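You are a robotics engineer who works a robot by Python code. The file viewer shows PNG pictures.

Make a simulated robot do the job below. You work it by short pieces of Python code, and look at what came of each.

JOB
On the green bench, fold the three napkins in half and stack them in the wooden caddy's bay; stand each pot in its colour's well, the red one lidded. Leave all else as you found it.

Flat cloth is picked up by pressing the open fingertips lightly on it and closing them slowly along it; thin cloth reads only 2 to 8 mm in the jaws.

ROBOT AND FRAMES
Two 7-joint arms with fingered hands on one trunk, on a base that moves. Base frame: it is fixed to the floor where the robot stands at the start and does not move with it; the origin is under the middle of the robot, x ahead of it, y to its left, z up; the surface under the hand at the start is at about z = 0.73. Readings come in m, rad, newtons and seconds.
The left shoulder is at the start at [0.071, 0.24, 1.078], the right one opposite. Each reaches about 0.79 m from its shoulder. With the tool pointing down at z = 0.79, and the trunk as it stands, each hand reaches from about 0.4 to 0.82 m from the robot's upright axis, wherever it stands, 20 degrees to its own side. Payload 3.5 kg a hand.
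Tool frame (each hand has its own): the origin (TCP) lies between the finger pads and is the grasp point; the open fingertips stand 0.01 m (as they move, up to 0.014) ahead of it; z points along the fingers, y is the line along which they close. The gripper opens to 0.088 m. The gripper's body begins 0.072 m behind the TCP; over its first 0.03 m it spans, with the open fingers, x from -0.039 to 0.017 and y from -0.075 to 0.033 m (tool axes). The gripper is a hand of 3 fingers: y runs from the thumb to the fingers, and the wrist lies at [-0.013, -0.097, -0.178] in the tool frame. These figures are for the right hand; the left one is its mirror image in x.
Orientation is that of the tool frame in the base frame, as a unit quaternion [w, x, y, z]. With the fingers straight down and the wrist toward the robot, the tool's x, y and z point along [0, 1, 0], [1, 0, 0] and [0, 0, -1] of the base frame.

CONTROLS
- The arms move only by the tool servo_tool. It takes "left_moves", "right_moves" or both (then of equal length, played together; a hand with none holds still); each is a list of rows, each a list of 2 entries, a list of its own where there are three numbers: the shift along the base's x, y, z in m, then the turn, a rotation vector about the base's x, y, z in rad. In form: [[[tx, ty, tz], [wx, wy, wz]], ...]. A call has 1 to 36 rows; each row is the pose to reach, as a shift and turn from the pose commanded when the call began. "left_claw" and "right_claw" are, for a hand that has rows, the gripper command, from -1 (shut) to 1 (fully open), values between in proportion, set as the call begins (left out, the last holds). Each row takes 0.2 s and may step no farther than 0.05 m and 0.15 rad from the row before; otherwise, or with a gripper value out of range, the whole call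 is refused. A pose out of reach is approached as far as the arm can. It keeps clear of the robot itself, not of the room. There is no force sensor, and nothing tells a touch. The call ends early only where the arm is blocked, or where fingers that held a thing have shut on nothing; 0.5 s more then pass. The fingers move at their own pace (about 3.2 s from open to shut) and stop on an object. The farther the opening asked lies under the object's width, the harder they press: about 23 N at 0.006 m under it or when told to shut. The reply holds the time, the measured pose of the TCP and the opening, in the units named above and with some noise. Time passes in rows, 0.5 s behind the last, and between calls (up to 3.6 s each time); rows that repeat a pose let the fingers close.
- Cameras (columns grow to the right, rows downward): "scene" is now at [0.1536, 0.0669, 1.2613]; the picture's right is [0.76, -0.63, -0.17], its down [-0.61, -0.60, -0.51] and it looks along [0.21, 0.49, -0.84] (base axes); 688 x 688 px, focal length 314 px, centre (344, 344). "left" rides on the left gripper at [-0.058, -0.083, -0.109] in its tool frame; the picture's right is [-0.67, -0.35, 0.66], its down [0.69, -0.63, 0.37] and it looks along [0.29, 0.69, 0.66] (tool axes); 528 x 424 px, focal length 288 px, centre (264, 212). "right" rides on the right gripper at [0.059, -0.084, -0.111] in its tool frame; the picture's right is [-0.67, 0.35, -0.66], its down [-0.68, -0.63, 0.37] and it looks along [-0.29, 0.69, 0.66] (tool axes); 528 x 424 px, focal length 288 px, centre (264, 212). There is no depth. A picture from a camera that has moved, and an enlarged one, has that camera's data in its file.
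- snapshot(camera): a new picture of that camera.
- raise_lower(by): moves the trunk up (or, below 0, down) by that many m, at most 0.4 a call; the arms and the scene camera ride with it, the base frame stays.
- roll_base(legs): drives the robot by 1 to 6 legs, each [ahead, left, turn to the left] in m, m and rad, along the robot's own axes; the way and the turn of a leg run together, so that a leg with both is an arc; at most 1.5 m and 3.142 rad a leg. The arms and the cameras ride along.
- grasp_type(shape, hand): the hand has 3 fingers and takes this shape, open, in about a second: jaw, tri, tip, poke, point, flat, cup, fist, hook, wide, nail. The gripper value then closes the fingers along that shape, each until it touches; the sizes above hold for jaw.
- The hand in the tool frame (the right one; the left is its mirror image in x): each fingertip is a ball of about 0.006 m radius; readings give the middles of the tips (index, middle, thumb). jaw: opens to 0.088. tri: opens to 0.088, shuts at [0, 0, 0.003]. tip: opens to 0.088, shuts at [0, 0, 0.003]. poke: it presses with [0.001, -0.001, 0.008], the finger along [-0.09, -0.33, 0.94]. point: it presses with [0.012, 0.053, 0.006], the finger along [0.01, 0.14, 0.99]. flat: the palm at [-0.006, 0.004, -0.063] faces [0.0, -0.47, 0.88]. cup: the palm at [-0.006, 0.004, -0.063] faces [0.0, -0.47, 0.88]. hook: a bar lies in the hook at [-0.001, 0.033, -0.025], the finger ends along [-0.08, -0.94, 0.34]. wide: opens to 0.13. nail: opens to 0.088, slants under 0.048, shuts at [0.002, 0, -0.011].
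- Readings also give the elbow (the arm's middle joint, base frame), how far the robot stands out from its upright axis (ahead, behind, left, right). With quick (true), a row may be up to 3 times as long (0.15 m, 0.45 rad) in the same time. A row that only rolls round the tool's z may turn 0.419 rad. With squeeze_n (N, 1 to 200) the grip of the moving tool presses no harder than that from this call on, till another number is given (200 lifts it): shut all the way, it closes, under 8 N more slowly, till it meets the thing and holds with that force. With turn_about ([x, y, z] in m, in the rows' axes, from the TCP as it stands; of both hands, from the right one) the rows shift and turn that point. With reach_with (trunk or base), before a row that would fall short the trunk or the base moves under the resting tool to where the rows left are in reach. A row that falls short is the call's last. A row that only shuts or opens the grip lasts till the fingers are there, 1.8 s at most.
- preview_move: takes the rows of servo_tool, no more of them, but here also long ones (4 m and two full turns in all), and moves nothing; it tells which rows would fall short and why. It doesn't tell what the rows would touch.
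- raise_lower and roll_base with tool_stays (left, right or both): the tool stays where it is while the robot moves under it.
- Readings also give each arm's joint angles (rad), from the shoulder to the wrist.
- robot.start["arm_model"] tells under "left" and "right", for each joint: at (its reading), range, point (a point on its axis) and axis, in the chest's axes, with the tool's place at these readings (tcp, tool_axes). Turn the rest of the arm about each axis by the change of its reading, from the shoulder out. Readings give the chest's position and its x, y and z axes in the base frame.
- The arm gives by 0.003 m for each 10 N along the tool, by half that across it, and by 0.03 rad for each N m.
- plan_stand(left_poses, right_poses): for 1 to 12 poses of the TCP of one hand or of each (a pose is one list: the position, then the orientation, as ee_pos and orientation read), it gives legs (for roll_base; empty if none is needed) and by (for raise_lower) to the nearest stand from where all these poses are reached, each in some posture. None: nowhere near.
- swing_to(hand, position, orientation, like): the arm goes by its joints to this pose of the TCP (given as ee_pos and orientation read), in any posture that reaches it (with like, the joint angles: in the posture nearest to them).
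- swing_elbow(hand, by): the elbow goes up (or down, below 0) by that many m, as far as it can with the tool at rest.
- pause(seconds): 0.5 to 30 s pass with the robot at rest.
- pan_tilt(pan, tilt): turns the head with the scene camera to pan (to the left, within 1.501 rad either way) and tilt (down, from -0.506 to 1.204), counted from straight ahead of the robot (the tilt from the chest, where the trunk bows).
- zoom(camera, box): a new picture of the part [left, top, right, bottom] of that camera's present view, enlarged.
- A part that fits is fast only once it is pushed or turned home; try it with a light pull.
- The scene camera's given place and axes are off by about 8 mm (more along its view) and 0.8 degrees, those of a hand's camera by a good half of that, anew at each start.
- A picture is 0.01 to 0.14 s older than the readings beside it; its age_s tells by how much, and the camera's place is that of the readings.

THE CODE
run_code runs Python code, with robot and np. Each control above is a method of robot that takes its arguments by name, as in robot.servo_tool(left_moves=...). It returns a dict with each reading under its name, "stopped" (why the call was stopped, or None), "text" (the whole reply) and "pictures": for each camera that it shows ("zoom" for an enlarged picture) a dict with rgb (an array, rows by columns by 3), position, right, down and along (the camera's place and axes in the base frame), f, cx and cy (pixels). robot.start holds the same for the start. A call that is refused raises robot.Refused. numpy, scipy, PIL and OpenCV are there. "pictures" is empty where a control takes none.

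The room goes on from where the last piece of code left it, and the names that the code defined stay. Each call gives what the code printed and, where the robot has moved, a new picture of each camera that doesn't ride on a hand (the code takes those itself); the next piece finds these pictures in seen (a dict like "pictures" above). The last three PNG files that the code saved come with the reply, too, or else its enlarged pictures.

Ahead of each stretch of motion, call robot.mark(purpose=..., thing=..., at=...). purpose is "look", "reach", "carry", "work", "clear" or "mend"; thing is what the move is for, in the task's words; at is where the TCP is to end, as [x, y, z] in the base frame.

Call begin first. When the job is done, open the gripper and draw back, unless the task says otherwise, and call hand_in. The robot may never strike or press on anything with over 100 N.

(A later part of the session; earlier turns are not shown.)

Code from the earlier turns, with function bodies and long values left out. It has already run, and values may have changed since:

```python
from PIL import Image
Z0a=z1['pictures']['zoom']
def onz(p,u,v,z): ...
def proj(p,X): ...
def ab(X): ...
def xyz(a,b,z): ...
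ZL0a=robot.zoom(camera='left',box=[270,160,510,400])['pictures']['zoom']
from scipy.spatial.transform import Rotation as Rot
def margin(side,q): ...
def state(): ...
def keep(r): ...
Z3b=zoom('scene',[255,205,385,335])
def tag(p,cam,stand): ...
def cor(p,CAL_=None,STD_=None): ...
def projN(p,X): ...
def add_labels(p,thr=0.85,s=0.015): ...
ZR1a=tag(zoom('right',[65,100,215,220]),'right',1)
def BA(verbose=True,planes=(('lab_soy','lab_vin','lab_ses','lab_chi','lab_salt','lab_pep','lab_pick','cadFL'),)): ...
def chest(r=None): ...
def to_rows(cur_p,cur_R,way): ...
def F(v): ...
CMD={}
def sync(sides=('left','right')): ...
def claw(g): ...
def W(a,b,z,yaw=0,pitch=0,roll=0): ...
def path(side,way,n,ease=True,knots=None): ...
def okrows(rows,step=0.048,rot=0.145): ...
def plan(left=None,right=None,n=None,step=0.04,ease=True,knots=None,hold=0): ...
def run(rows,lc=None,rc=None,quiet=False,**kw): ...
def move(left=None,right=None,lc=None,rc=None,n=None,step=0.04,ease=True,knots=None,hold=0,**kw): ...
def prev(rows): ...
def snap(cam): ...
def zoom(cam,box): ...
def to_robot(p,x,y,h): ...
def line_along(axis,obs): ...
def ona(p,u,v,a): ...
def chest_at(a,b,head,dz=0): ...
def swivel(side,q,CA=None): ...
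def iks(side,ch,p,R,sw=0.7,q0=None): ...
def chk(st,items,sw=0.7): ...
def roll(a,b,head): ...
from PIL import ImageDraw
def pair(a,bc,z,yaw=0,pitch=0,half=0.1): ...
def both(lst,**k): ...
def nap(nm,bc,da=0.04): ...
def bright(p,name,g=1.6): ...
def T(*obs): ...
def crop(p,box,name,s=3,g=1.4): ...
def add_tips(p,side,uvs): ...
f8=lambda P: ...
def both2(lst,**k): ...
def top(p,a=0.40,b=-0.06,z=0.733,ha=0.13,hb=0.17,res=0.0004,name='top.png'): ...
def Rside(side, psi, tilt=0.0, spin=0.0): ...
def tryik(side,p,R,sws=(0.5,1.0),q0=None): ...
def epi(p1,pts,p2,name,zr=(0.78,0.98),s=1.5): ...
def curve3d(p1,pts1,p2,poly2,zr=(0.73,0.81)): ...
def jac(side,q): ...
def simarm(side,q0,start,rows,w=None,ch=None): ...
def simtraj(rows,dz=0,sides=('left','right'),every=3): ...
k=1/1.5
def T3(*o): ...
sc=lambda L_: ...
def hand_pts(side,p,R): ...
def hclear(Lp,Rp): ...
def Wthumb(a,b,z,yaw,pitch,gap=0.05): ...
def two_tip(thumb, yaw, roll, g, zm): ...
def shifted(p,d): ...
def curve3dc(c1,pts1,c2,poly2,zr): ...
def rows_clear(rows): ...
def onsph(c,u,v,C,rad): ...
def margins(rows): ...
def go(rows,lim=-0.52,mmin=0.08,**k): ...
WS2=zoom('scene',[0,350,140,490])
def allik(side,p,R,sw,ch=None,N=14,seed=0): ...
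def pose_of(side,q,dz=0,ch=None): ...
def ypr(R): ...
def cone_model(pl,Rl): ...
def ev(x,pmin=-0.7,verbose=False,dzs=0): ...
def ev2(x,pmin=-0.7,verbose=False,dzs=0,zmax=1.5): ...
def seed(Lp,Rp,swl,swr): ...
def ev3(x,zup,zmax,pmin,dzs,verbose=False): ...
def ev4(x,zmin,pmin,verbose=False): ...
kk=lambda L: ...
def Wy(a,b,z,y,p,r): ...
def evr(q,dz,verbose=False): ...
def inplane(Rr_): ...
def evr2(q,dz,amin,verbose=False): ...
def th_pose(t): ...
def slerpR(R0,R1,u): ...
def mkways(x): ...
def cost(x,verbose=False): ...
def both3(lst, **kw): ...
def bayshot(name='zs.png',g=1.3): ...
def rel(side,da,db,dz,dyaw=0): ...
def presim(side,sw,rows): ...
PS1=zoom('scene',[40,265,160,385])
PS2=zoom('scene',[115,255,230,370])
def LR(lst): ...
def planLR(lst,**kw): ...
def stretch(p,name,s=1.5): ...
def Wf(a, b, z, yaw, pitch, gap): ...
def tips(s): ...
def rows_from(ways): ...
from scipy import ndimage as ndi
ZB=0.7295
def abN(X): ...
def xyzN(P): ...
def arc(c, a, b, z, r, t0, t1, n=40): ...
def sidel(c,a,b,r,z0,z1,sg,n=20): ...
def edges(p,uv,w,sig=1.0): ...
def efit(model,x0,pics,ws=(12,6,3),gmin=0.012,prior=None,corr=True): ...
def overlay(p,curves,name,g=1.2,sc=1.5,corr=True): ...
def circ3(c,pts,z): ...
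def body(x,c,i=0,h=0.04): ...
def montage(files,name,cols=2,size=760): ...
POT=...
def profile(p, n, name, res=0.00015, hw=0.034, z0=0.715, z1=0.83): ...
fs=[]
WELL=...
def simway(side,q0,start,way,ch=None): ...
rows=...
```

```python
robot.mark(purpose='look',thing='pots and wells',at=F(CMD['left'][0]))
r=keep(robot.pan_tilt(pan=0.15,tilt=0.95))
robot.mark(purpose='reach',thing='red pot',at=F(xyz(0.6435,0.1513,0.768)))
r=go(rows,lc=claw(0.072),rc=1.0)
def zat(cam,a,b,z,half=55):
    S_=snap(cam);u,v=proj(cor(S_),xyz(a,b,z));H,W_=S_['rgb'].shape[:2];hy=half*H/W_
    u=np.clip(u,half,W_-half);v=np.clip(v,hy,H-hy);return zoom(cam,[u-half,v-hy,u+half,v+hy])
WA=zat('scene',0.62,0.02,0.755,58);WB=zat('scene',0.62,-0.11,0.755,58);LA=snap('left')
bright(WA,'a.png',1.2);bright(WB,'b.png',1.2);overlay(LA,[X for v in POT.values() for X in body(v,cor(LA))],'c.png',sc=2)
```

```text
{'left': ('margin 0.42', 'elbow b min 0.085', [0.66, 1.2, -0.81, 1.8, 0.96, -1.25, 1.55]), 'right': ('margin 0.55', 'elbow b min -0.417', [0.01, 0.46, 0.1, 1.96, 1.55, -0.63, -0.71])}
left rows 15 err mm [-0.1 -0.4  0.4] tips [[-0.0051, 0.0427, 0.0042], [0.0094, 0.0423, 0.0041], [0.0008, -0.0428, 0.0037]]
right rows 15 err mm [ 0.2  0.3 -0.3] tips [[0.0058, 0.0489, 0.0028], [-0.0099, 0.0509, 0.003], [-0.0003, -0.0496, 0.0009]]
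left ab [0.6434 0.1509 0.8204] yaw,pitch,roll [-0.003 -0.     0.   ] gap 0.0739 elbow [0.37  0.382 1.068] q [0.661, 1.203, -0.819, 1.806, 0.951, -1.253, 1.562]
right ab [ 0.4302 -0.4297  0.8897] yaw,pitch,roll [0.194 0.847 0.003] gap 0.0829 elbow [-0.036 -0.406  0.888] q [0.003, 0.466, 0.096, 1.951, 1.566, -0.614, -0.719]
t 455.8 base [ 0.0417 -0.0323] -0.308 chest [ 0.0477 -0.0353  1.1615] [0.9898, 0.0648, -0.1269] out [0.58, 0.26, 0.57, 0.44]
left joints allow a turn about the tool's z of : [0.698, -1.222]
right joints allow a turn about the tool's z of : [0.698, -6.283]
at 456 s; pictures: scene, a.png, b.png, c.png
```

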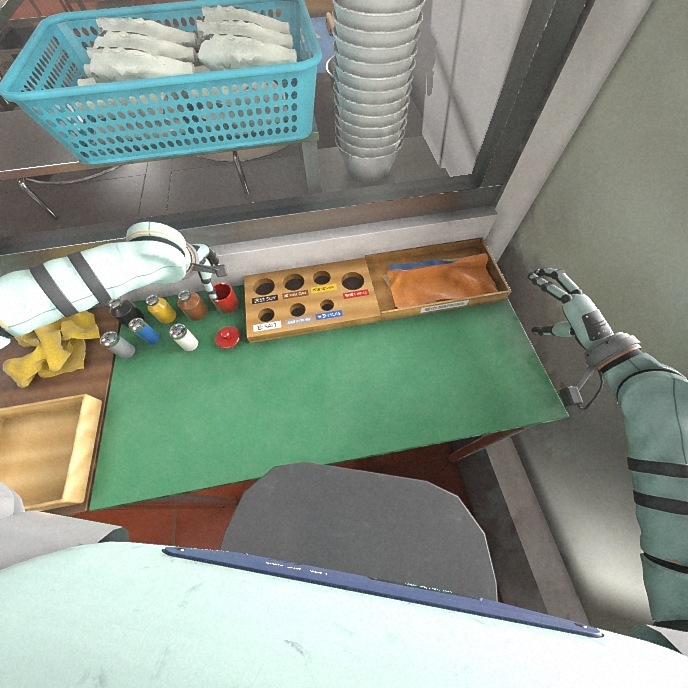

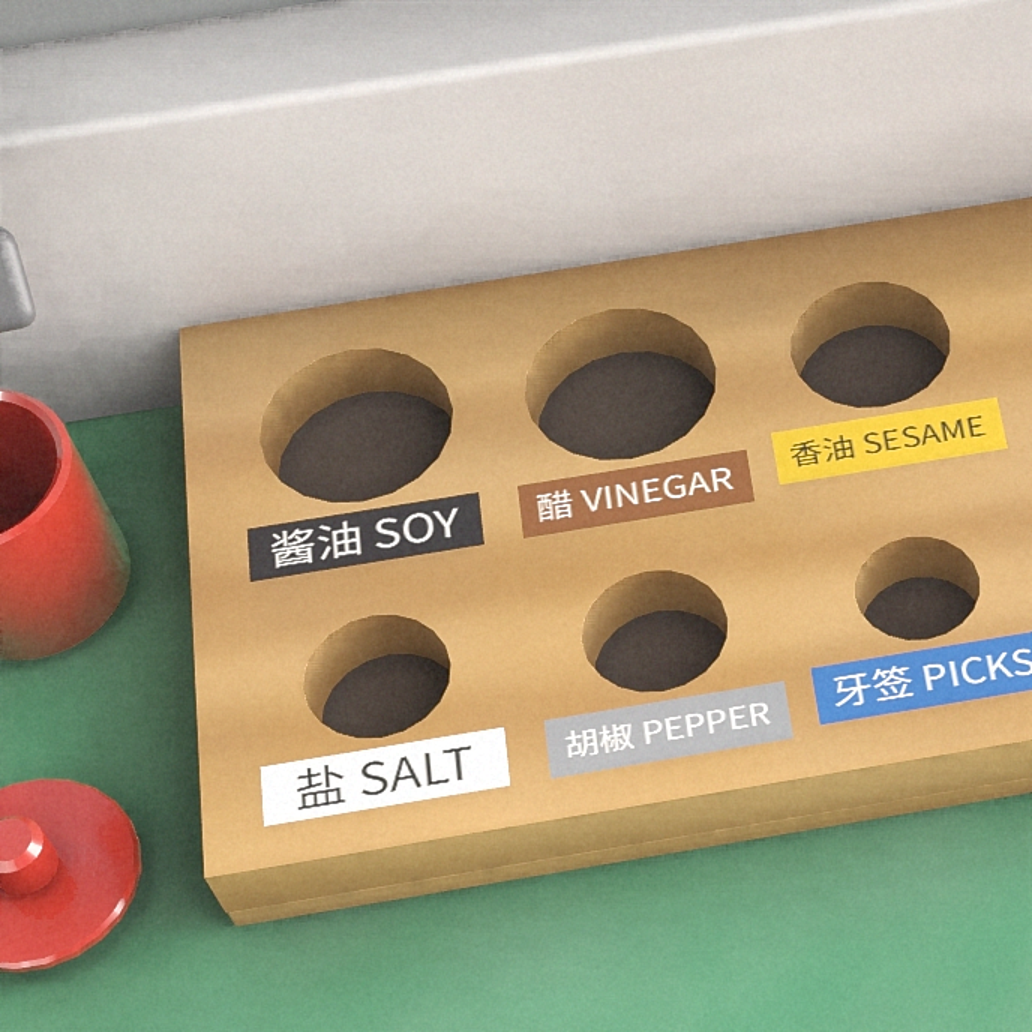

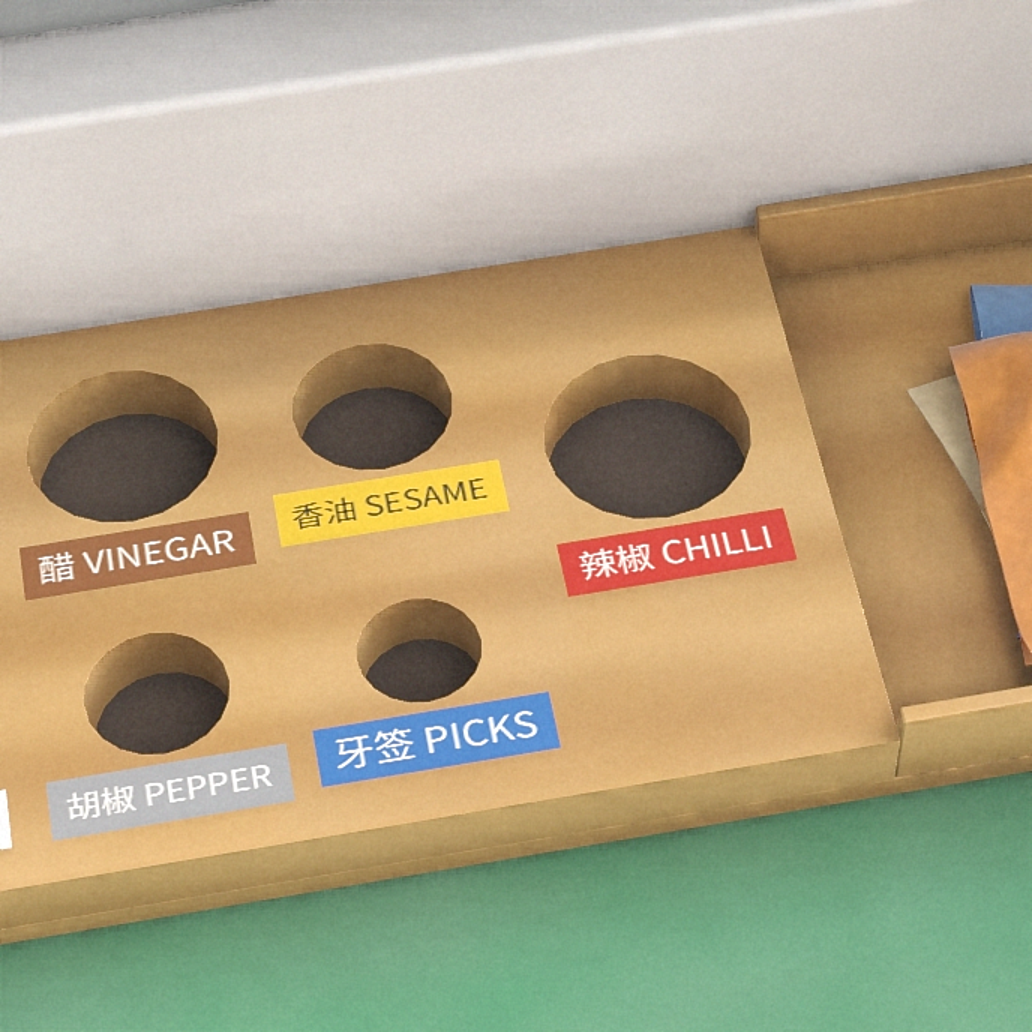

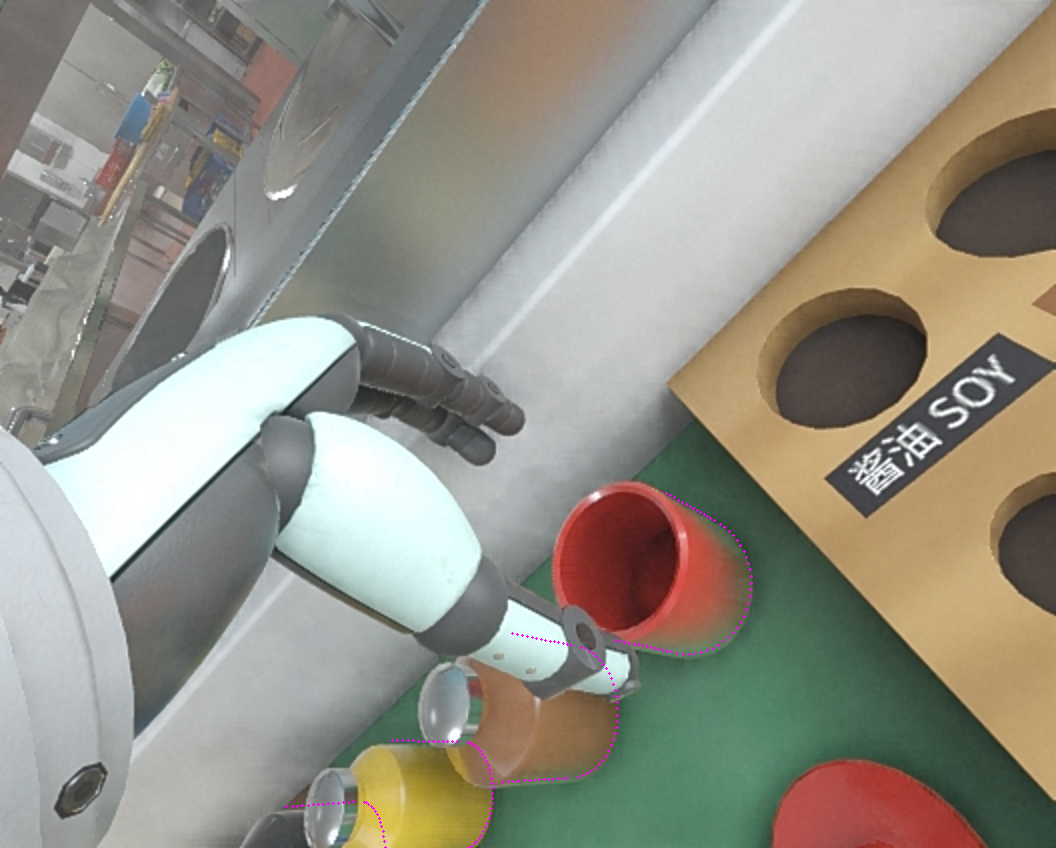

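```python
PA=zat('scene',0.61,0.17,0.75,58)
print('red hand',efit(body,POT['red'],[LA],ws=(5,3,2)));print('red scene',efit(body,POT['red'],[PA],ws=(8,4,2.5)));print('white scene',efit(body,POT['white'],[PA],ws=(8,4,2.5)))
cA=cor(WA);cB=cor(WB)
ZT=0.754
init={'black':(cA,[(260,435),(360,348),(453,415),(350,502)]),'brown':(cA,[(525,392),(625,308),(716,378),(615,459)]),'yellow':(cA,[(791,348),(870,282),(950,342),(870,407)]),'white':(cA,[(304,685),(382,615),(451,668),(372,737)]),'grey':(cA,[(582,638),(660,570),(728,625),(650,691)]),'blue':(cA,[(855,594),(918,537),(980,585),(918,639)]),'red':(cB,[(544,440),(645,354),(750,432),(648,518)])}
W0={n:circ3(c,pts,ZT) for n,(c,pts) in init.items()};print(W0)
# soy well in both cameras: a,b,r,z top,z floor
def wellm(x,c,i=0): return [arc(c,x[0],x[1],x[3],x[2],0,360,80),arc(c,x[0],x[1],x[4],x[2],125,235,30)]
for n in ['black']:
    x_,e=efit(wellm,[*W0[n],ZT,0.738],[WA,LA],ws=(10,6,3,2));print(n,np.round(x_,4),e)
overlay(LA,wellm(x_,cor(LA)),'c.png',sc=2);overlay(WA,wellm(x_,cA),'a.png')
```

```text
red hand (array([0.6424, 0.1536, 0.0262]), 0.027042313880912775)
red scene (array([0.6436, 0.1534, 0.026 ]), 0.05146840798231409)
white scene (array([0.5477, 0.2342, 0.017 ]), 0.008994572552246432)
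{'black': array([0.6608, 0.0605, 0.0254]), 'brown': array([ 0.6625, -0.0096,  0.0253]), 'yellow': array([ 0.664 , -0.0768,  0.0213]), 'white': array([0.5804, 0.0585, 0.0183]), 'grey': array([ 0.5822, -0.0116,  0.0184]), 'blue': array([ 0.5837, -0.0788,  0.0158]), 'red': array([ 0.6418, -0.1475,  0.0274])}
black [0.6588 0.0602 0.0252 0.7559 0.7382] 0.23187006627859397
at 456 s; pictures: c.png, a.png
```

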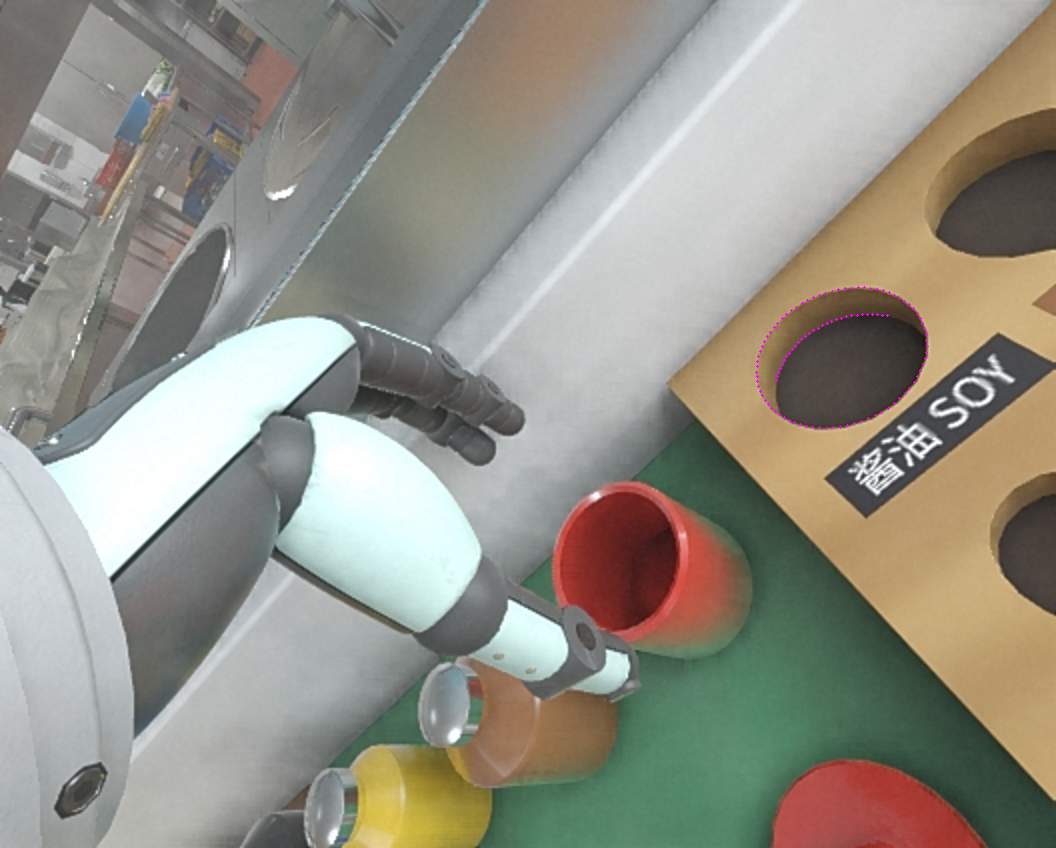

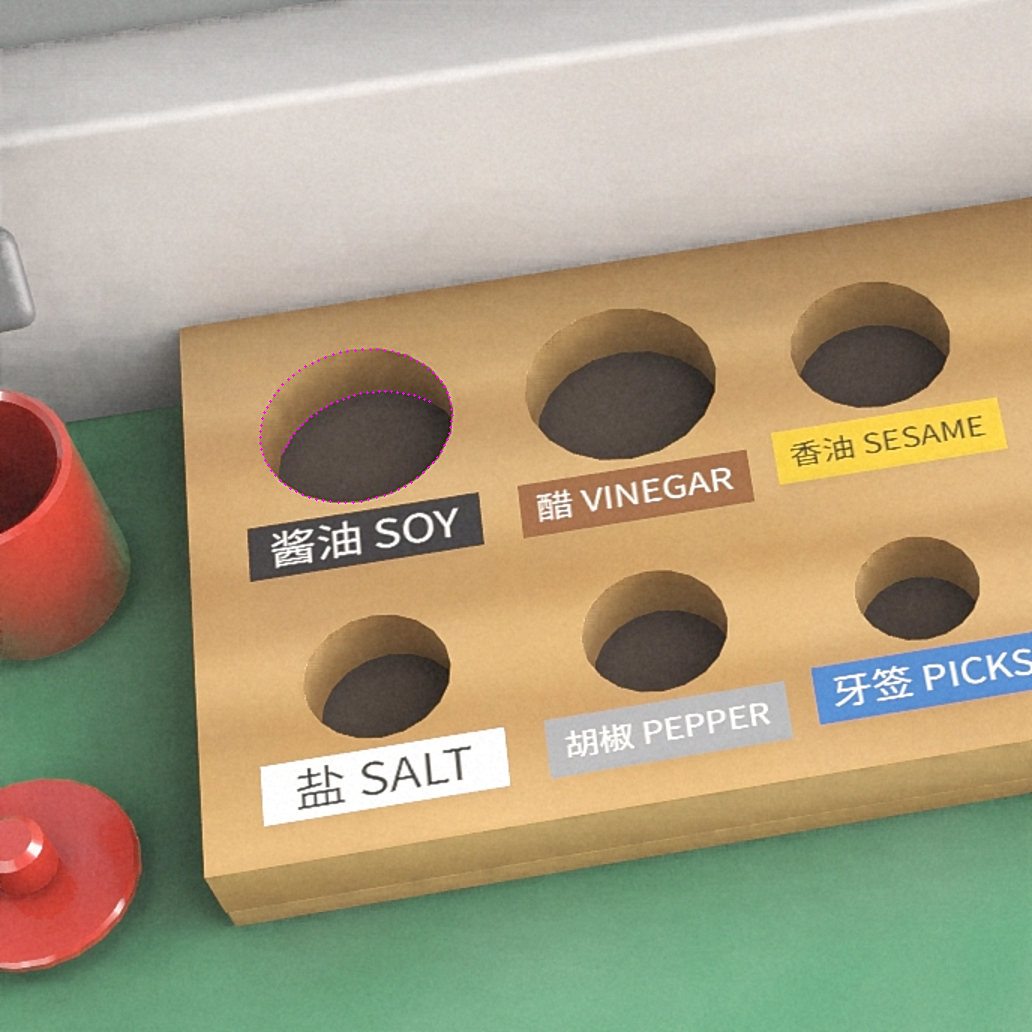

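```python
Pb=onz(cA,237*k,925*k,ZB);print('corner bottom',ab(Pb))
for z in (0.754,0.755,0.756,0.757): print(z,ab(onz(cA,204.5*k,878*k,z)))
ZT=0.7555
def wellz(x,c,i=0): return [arc(c,x[0],x[1],ZT,x[2],0,360,80),arc(c,x[0],x[1],x[3],x[2],125,235,30)]
WELL={}
for n in W0:
    res_=[]
    for p in ([WA] if n in('black','white') else [WB] if n=='red' else [WA,WB]):
        x_,e=efit(wellz,[W0[n][0]-0.0012,W0[n][1],W0[n][2],0.7375],[p],ws=(6,3,2));res_.append(x_);print(n,np.round(x_,4),round(e,2))
    WELL[n]=np.mean(res_,0)[:3]
for n in ['black','brown','white']:
    x_,e=efit(wellz,[*WELL[n],0.7375],[LA],ws=(4,3,2));print('hand',n,np.round(x_,4),round(e,2))
```

```text
corner bottom [0.5289 0.1015 0.7295]
0.754 [0.529  0.1024 0.754 ]
0.755 [0.5284 0.1021 0.755 ]
0.756 [0.5278 0.1019 0.756 ]
0.757 [0.5272 0.1016 0.757 ]
black [0.6593 0.0602 0.0252 0.7377] 0.02
brown [ 0.661  -0.0098  0.0252  0.7377] 0.02
brown [ 0.661  -0.0098  0.0252  0.7377] 0.04
yellow [ 0.6627 -0.0767  0.0213  0.7376] 0.02
yellow [ 0.6627 -0.0767  0.0213  0.7376] 0.02
white [0.5792 0.0582 0.0183 0.7377] 0.02
grey [ 0.581  -0.0118  0.0183  0.7376] 0.01
grey [ 0.5809 -0.0117  0.0183  0.7376] 0.01
blue [ 0.5826 -0.0787  0.0158  0.7376] 0.01
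blue [ 0.5826 -0.0787  0.0158  0.7377] 0.02
red [ 0.6404 -0.1474  0.0272  0.7376] 0.02
hand black [0.6589 0.0602 0.0252 0.7379] 0.01
hand brown [ 0.6605 -0.0101  0.0253  0.7378] 0.02
hand white [0.5787 0.0582 0.0183 0.7375] 0.05
at 456 s; pictures: none, as the robot has not moved
```

```python
rows=plan(left=[W(0.6432,0.1514,0.768)],n=5)
r=go(rows,quiet=True)
def hold(n=1,**kw):
    return run({'left':[[[0,0,0],[0,0,0]]]*n},**kw)
r=hold(1,lc=-1,squeeze_n=14)
L1=snap('left');P1=zat('scene',0.6435,0.153,0.755,50)
print('hand',efit(body,POT['red'],[L1],ws=(6,3,2)));print('scene',efit(body,POT['red'],[P1],ws=(8,4,2.5)))
overlay(L1,body(POT['red'],cor(L1)),'c.png',sc=2);overlay(P1,body(POT['red'],cor(P1)),'a.png')
```

```text
{'left': ('margin 0.72', 'elbow b min 0.370', [0.62, 1.11, -0.86, 1.69, 0.82, -1.15, 1.54])}
left joints allow a turn about the tool's z of : [0.524, -2.094]
left rows 1 err mm [-0.2 -0.3 -0.5] tips [[-0.0046, 0.027, 0.0026], [0.0097, 0.026, 0.0033], [0.0001, -0.0309, 0.0028]]
left ab [0.643  0.1511 0.7675] yaw,pitch,roll [-0.003 -0.001 -0.003] gap 0.0436 elbow [0.365 0.371 1.037] q [0.609, 1.107, -0.848, 1.691, 0.812, -1.152, 1.541]
t 459.2 base [ 0.0417 -0.0323] -0.308 chest [ 0.0477 -0.0352  1.1615] [0.9898, 0.0648, -0.1269] out [0.57, 0.26, 0.56, 0.44]
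left joints allow a turn about the tool's z of : [0.524, -2.094]
code267:11: RuntimeWarning: invalid value encountered in arccos
  o=abN(np.array(c['position']));ph=np.arctan2(o[1]-b,o[0]-a);d=np.hypot(o[0]-a,o[1]-b);t=ph+sg*np.arccos(r/d)
hand (array([0.642 , 0.1543, 0.0265]), 0.0750137760854197)
scene (array([0.6427, 0.1537, 0.026 ]), 0.042832808584398335)
at 459 s; pictures: scene, c.png, a.png
```

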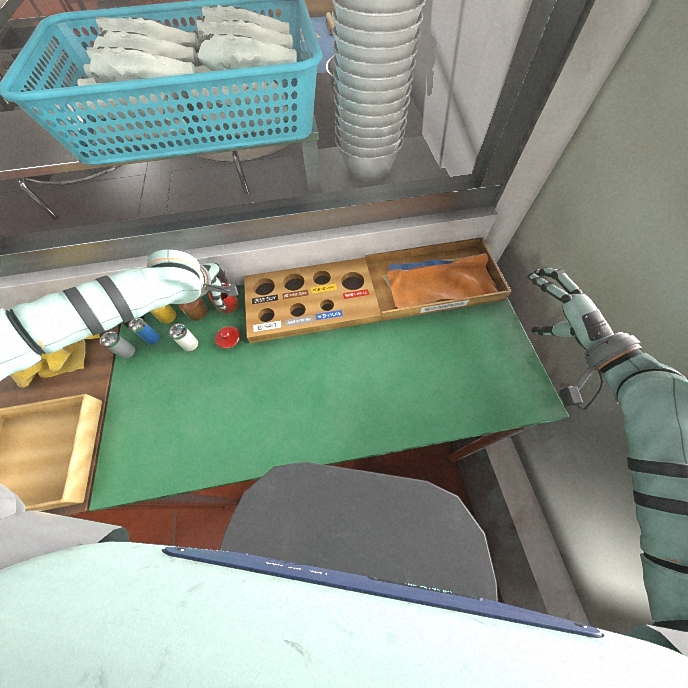

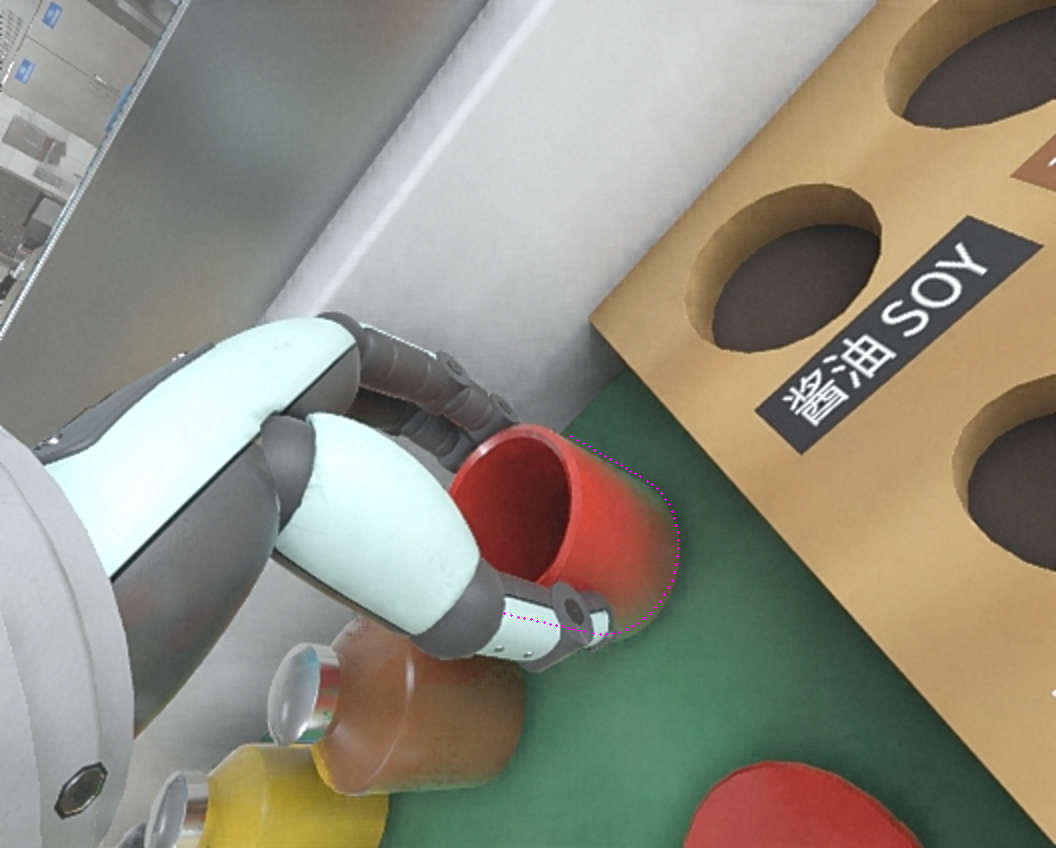

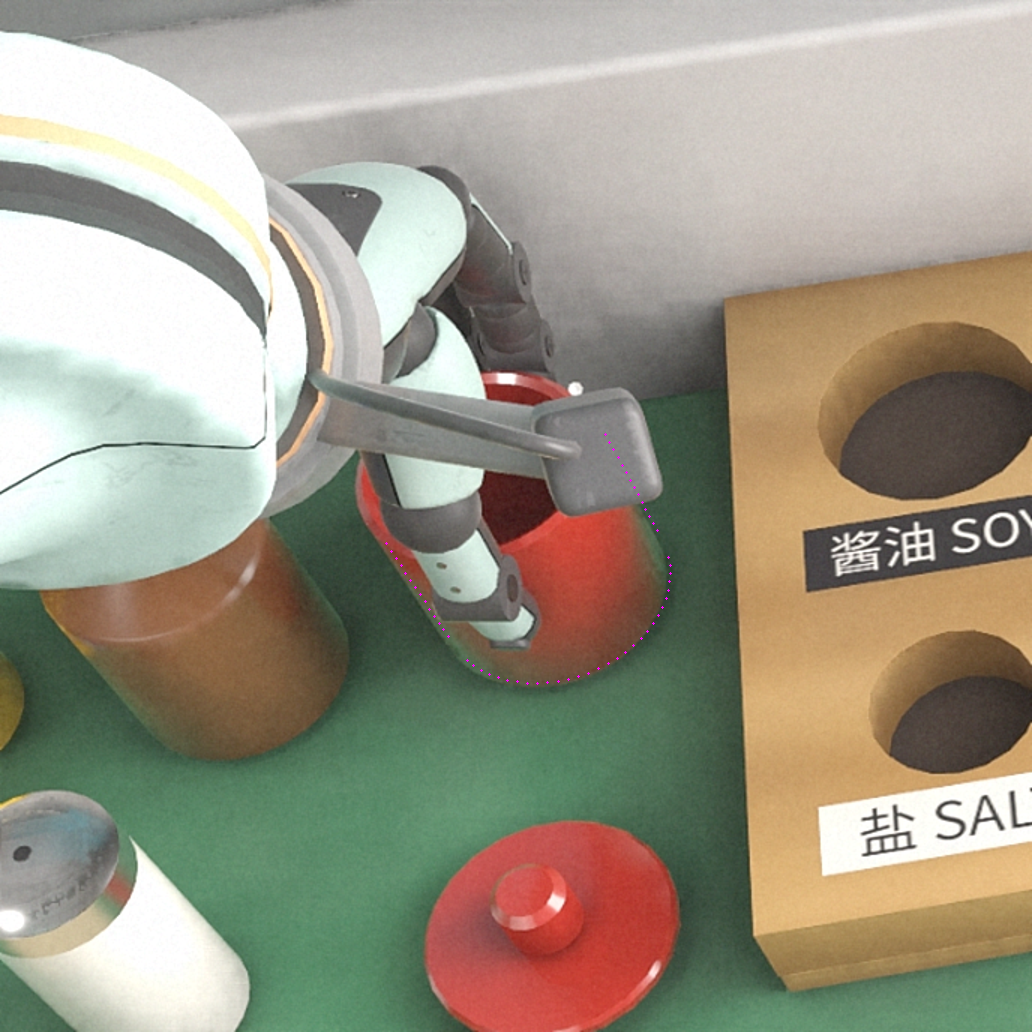

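```python
robot.mark(purpose='carry',thing='red pot',at=F(xyz(0.6407,-0.1499,0.776)))
rows=plan(left=[W(0.6432,0.150,0.795),W(0.642,0.12,0.825),W(0.641,-0.01,0.835),W(0.6407,-0.135,0.82),W(0.6407,-0.1499,0.7995)],step=0.034)
r=go(rows)
L2=snap('left');P2=zat('scene',0.64,-0.147,0.765,45)
def held(x,c,i=0,h=0.036): return [arc(c,x[0],x[1],x[3]+0.0005,x[2],-80,80,34),sidel(c,x[0],x[1],x[2],x[3]+0.003,x[3]+h,1,14),sidel(c,x[0],x[1],x[2],x[3]+0.003,x[3]+h,-1,14)]
zb=0.7995-0.0385
for p,nm in((L2,'c.png'),(P2,'a.png')):
    c=cor(p);overlay(p,held([0.6404,-0.1474,0.026,zb],c)+[arc(c,*WELL['red'][:2],ZT,WELL['red'][2],-100,100,50)],nm,sc=2 if p is L2 else 1.5)
```

```text
{'left': ('margin 0.70', 'elbow b min 0.125', [1.1, 0.37, -1.02, 1.21, 0.85, -1.59, 1.82])}
left rows 14 err mm [ 0.2  0.7 -0.2] tips [[-0.0055, 0.0264, 0.003], [0.0092, 0.0262, 0.0047], [0.0001, -0.0309, 0.0028]]
left ab [ 0.6409 -0.1492  0.7993] yaw,pitch,roll [ 0. -0.  0.] gap 0.0431 elbow [0.43  0.128 1.011] q [1.091, 0.374, -1.007, 1.218, 0.841, -1.593, 1.82]
t 463.1 base [ 0.0417 -0.0323] -0.308 chest [ 0.0482 -0.0367  1.1609] [0.9896, 0.0649, -0.1282] out [0.66, 0.26, 0.34, 0.44]
left joints allow a turn about the tool's z of : [1.745, -0.873]
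at 463 s; pictures: scene, c.png, a.png
```

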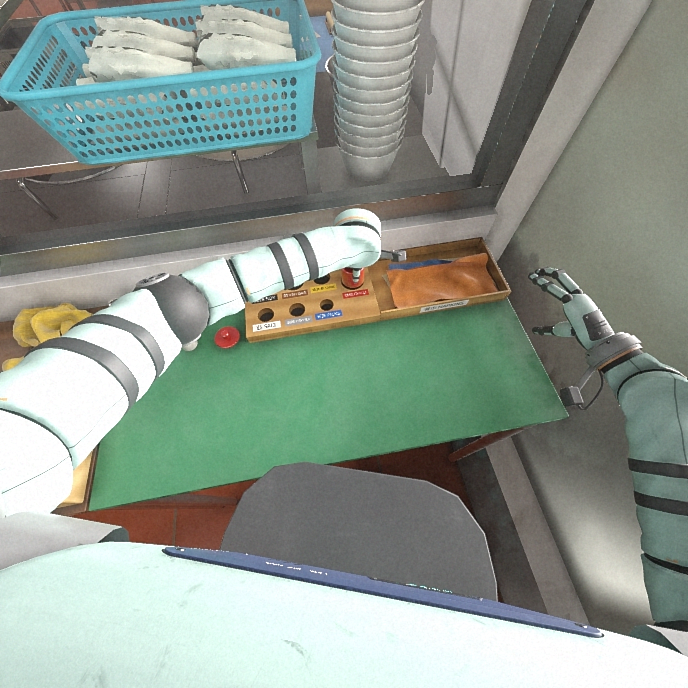

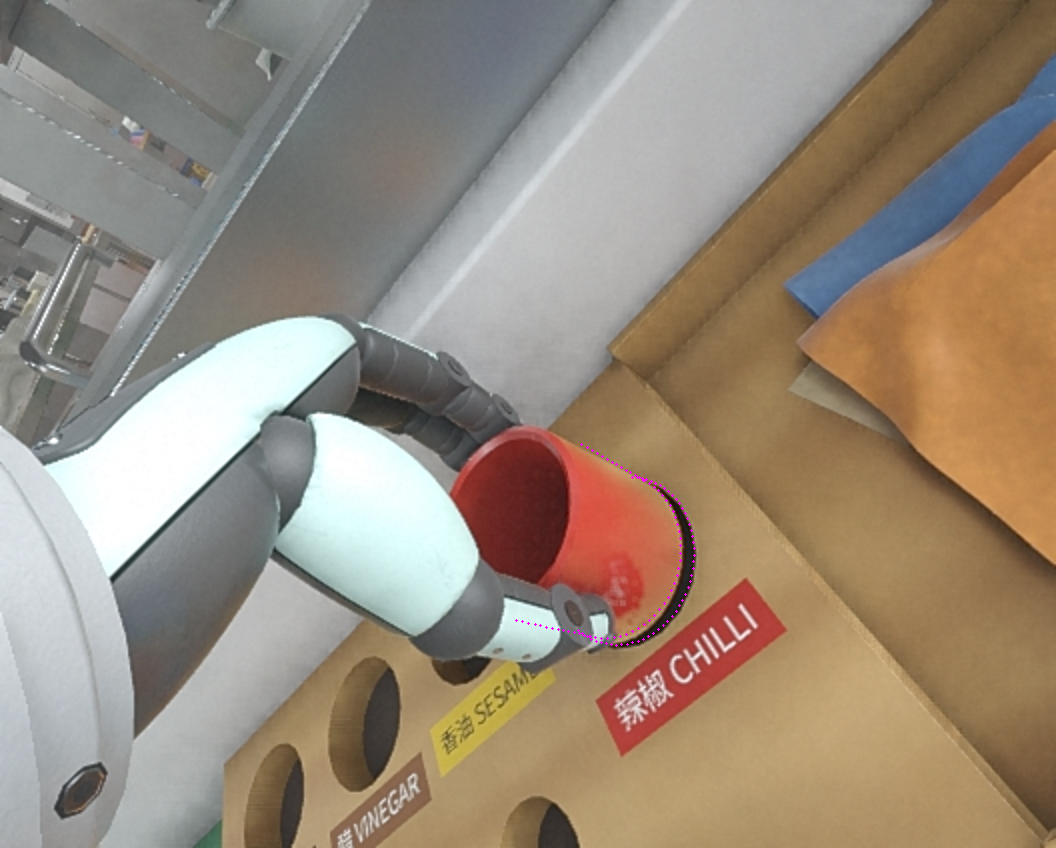

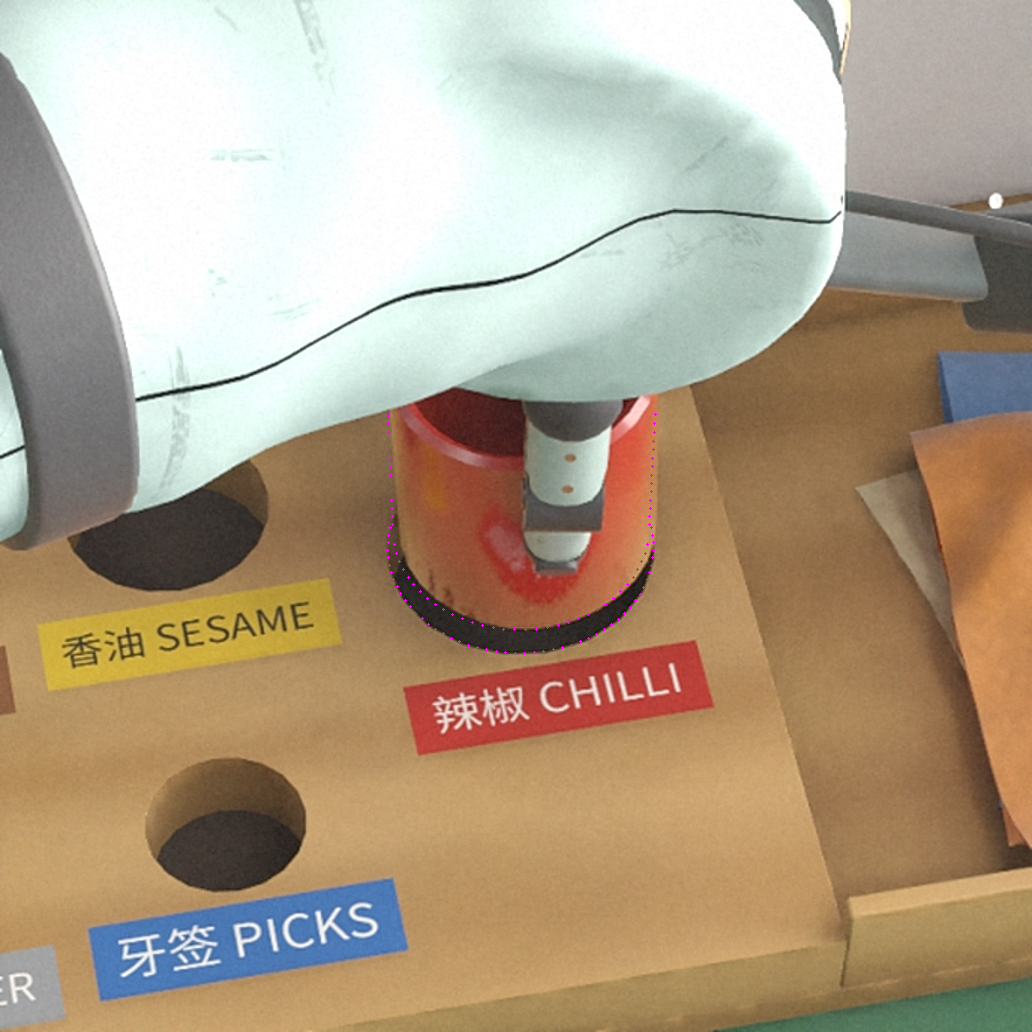

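```python
def hover(n,zb,pics,h=0.03,show_=True,guess=None):
    r_=POT[n][2];out=[]
    for p in pics:
        hand=p['cam']!='scene';ws=(3,2,1.5) if hand else (5,3,2)
        def pm(x,c,i=0): return [arc(c,x[0],x[1],zb+0.0003,r_,-75,75,40),sidel(c,x[0],x[1],r_,zb+0.004,zb+h,1,10),sidel(c,x[0],x[1],r_,zb+0.004,zb+h,-1,10)]
        def wm(x,c,i=0): return [arc(c,x[0],x[1],ZT,WELL[n][2],-70,70,40)]
        xp,e1=efit(pm,WELL[n][:2] if guess is None else guess,[p],ws=ws);xw,e2=efit(wm,WELL[n][:2],[p],ws=ws)
        print(p['cam'],'pot',np.round(xp,4),round(e1,2),'well',np.round(xw,4),round(e2,2),'well-pot mm',np.round((xw-xp)*1000,2));out.append(xw-xp)
        if show_: overlay(p,pm(xp,cor(p))+wm(xw,cor(p)),'c.png' if hand else 'a.png')
    return out
L2z=zat('left',0.635,-0.15,0.765,80)
d=hover('red',0.7993-0.038,[L2z,P2])
```

```text
left pot [ 0.6395 -0.1474] 0.3 well [ 0.6394 -0.1472] 0.22 well-pot mm [-0.1   0.22]
scene pot [ 0.6406 -0.1485] 0.21 well [ 0.6403 -0.1473] 0.13 well-pot mm [-0.29  1.16]
at 463 s; pictures: c.png, a.png
```

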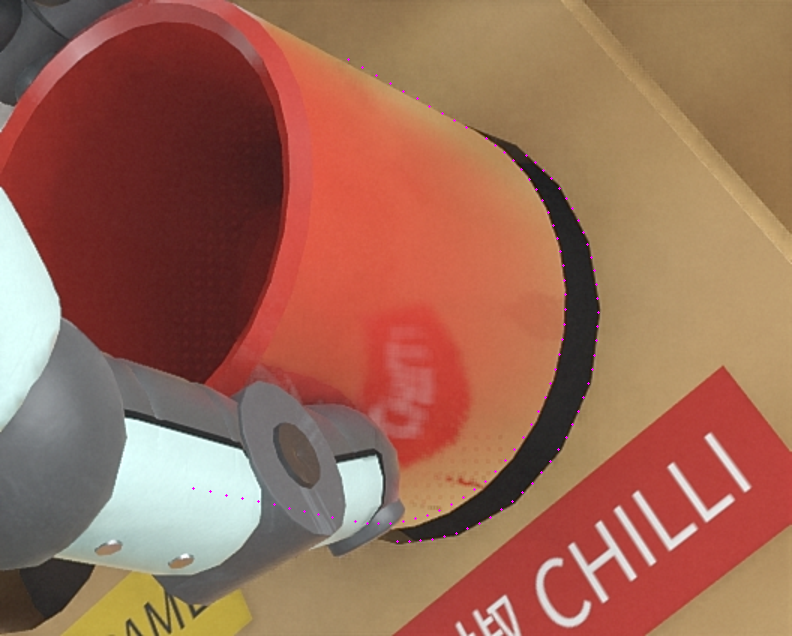

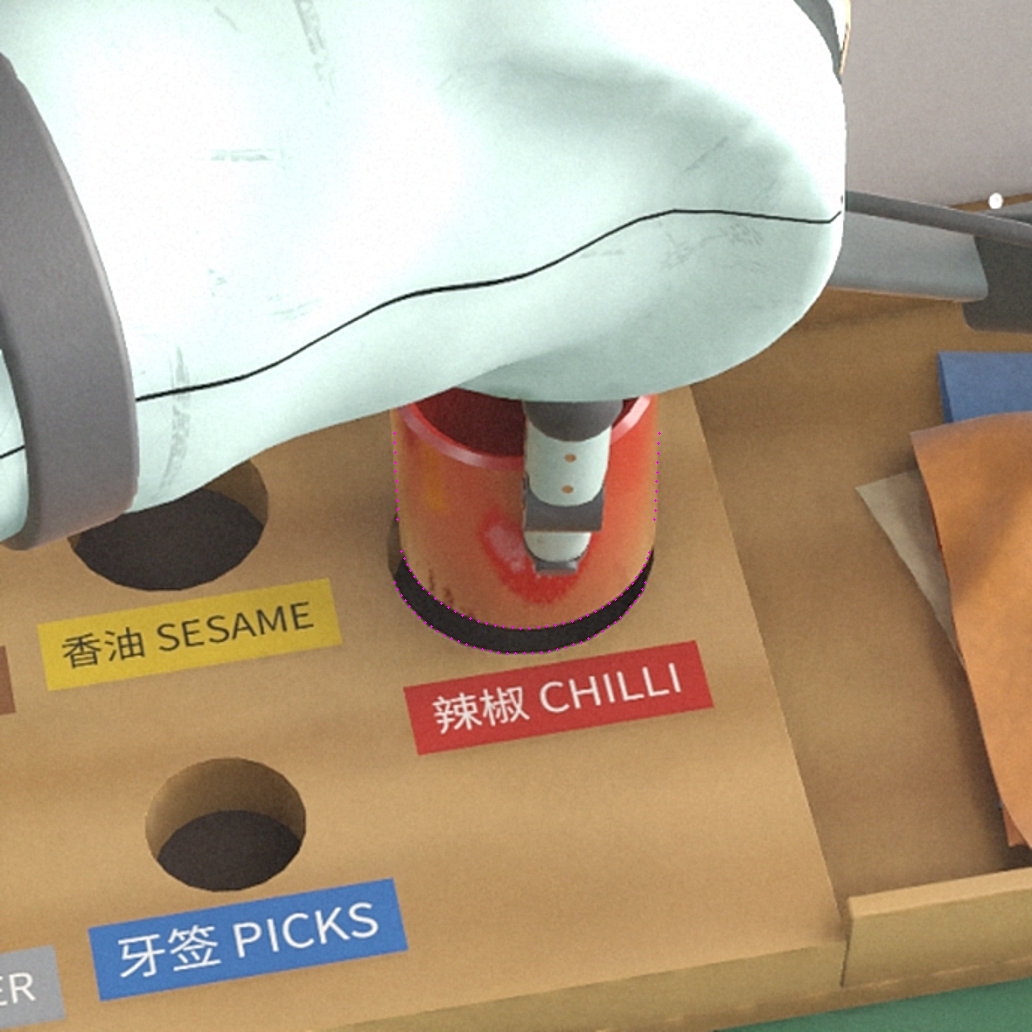

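```python
rows=plan(left=[W(0.6410,-0.1489,0.7965),W(0.6410,-0.1489,0.7758)],n=7,knots=[0,0.25,1])
r=go(rows)
L3=zat('left',0.635,-0.15,0.755,80);P3=zat('scene',0.64,-0.147,0.765,45);bright(L3,'c.png',1.2);bright(P3,'a.png',1.2)
```

```text
{'left': ('margin 0.75', 'elbow b min 0.122', [1.08, 0.35, -1.04, 1.15, 0.8, -1.51, 1.8])}
left rows 7 err mm [0.2 0.4 0.3] tips [[-0.0055, 0.0264, 0.003], [0.0092, 0.0262, 0.0047], [-0.0009, -0.0311, 0.0027]]
left ab [ 0.6412 -0.1485  0.7761] yaw,pitch,roll [ 0. -0.  0.] gap 0.0431 elbow [0.424 0.124 1.003] q [1.073, 0.349, -1.031, 1.155, 0.791, -1.518, 1.803]
t 464.9 base [ 0.0417 -0.0323] -0.308 chest [ 0.0482 -0.0368  1.1608] [0.9896, 0.0649, -0.1282] out [0.66, 0.26, 0.34, 0.44]
left joints allow a turn about the tool's z of : [1.745, -0.698]
at 465 s; pictures: scene, c.png, a.png
```

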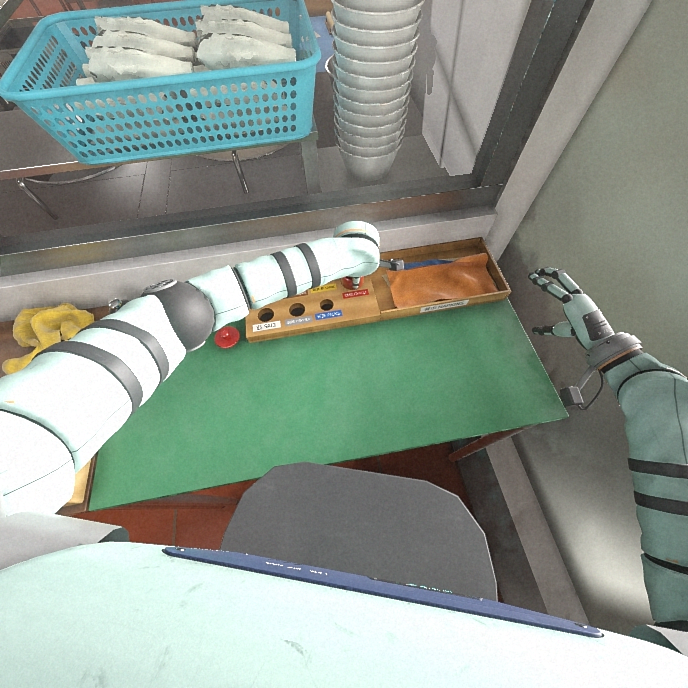

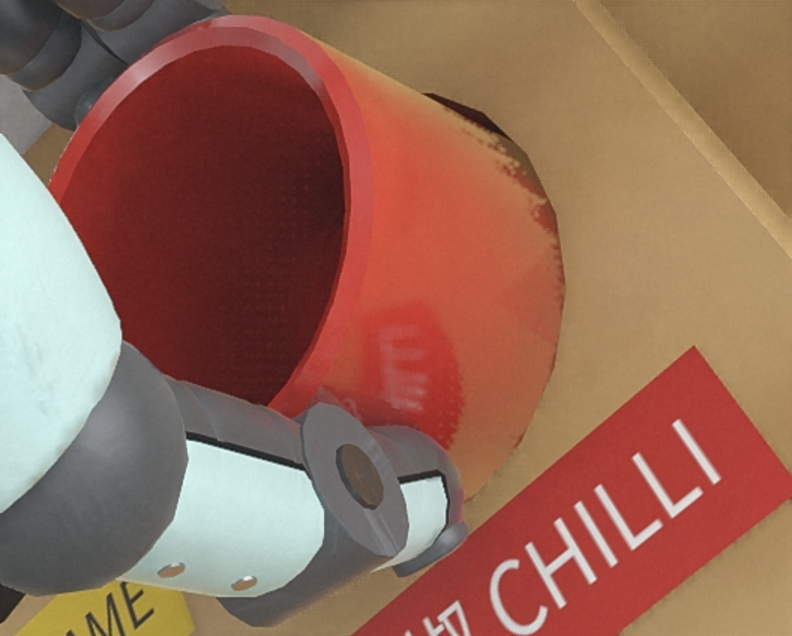

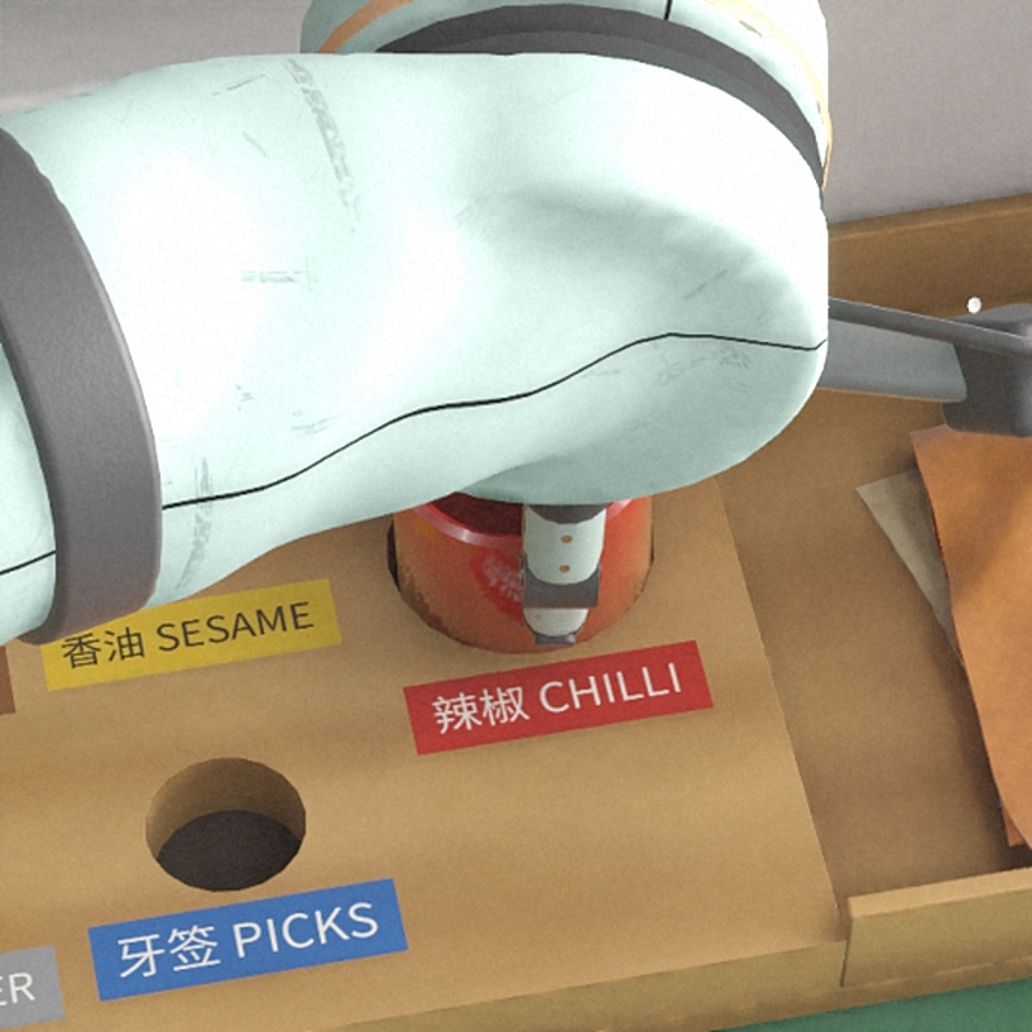

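```python
Xk=T3((PS2,643,688),(WS2,768,529),(P1,528,897))
def lidm(x,c,i=0): return [arc(c,x[0],x[1],x[3],x[2],110,250,30),arc(c,x[0],x[1],x[4],x[2],-70,70,30)]
def knob(x,c,i=0): return [arc(c,x[0],x[1],x[3],x[2],120,240,14),sidel(c,x[0],x[1],x[2],0.739,0.746,1,6),sidel(c,x[0],x[1],x[2],0.739,0.746,-1,6)]
pics=[PS2,WS2,Z0a,Z3b,ZL0a,PA]
x_,e=efit(lidm,[0.549,0.15,0.026,0.737,0.734],pics,ws=(10,5,3),prior=[.02,.02,.02,.005,.005]);print(np.round(x_,4),e)
xk,e=efit(knob,[x_[0],x_[1],0.008,0.749],pics,ws=(6,4,3));print(np.round(xk,4),e)
c=cor(PS2);overlay(PS2,lidm(x_,c)+knob(xk,c),'/tmp/o/1.png',sc=4.5);Image.open('/tmp/o/1.png').crop((1600,1750,2450,2550)).save('a.png')
c=cor(ZL0a);overlay(ZL0a,lidm(x_,c)+knob(xk,c),'/tmp/o/1.png',sc=6);Image.open('/tmp/o/1.png').crop((1800,400,2600,1100)).save('b.png')
for nm in ['L9','R9','RW1','LW1']:
    p=globals()[nm];print(nm,proj(cor(p),xyz(0.55,0.15,0.735)))
```

```text
[0.5479 0.15   0.7517] 0.9
[0.5466 0.1494 0.0267 0.7401 0.7375] 0.23204346795718098
[0.5463 0.1492 0.0078 0.7535] 0.5287958100637333
L9 [190.6799 306.3459]
R9 [-177.0357 -201.5174]
RW1 [ -37.9892 -116.1927]
LW1 [ 58.0618 612.8155]
at 465 s; pictures: a.png, b.png
```

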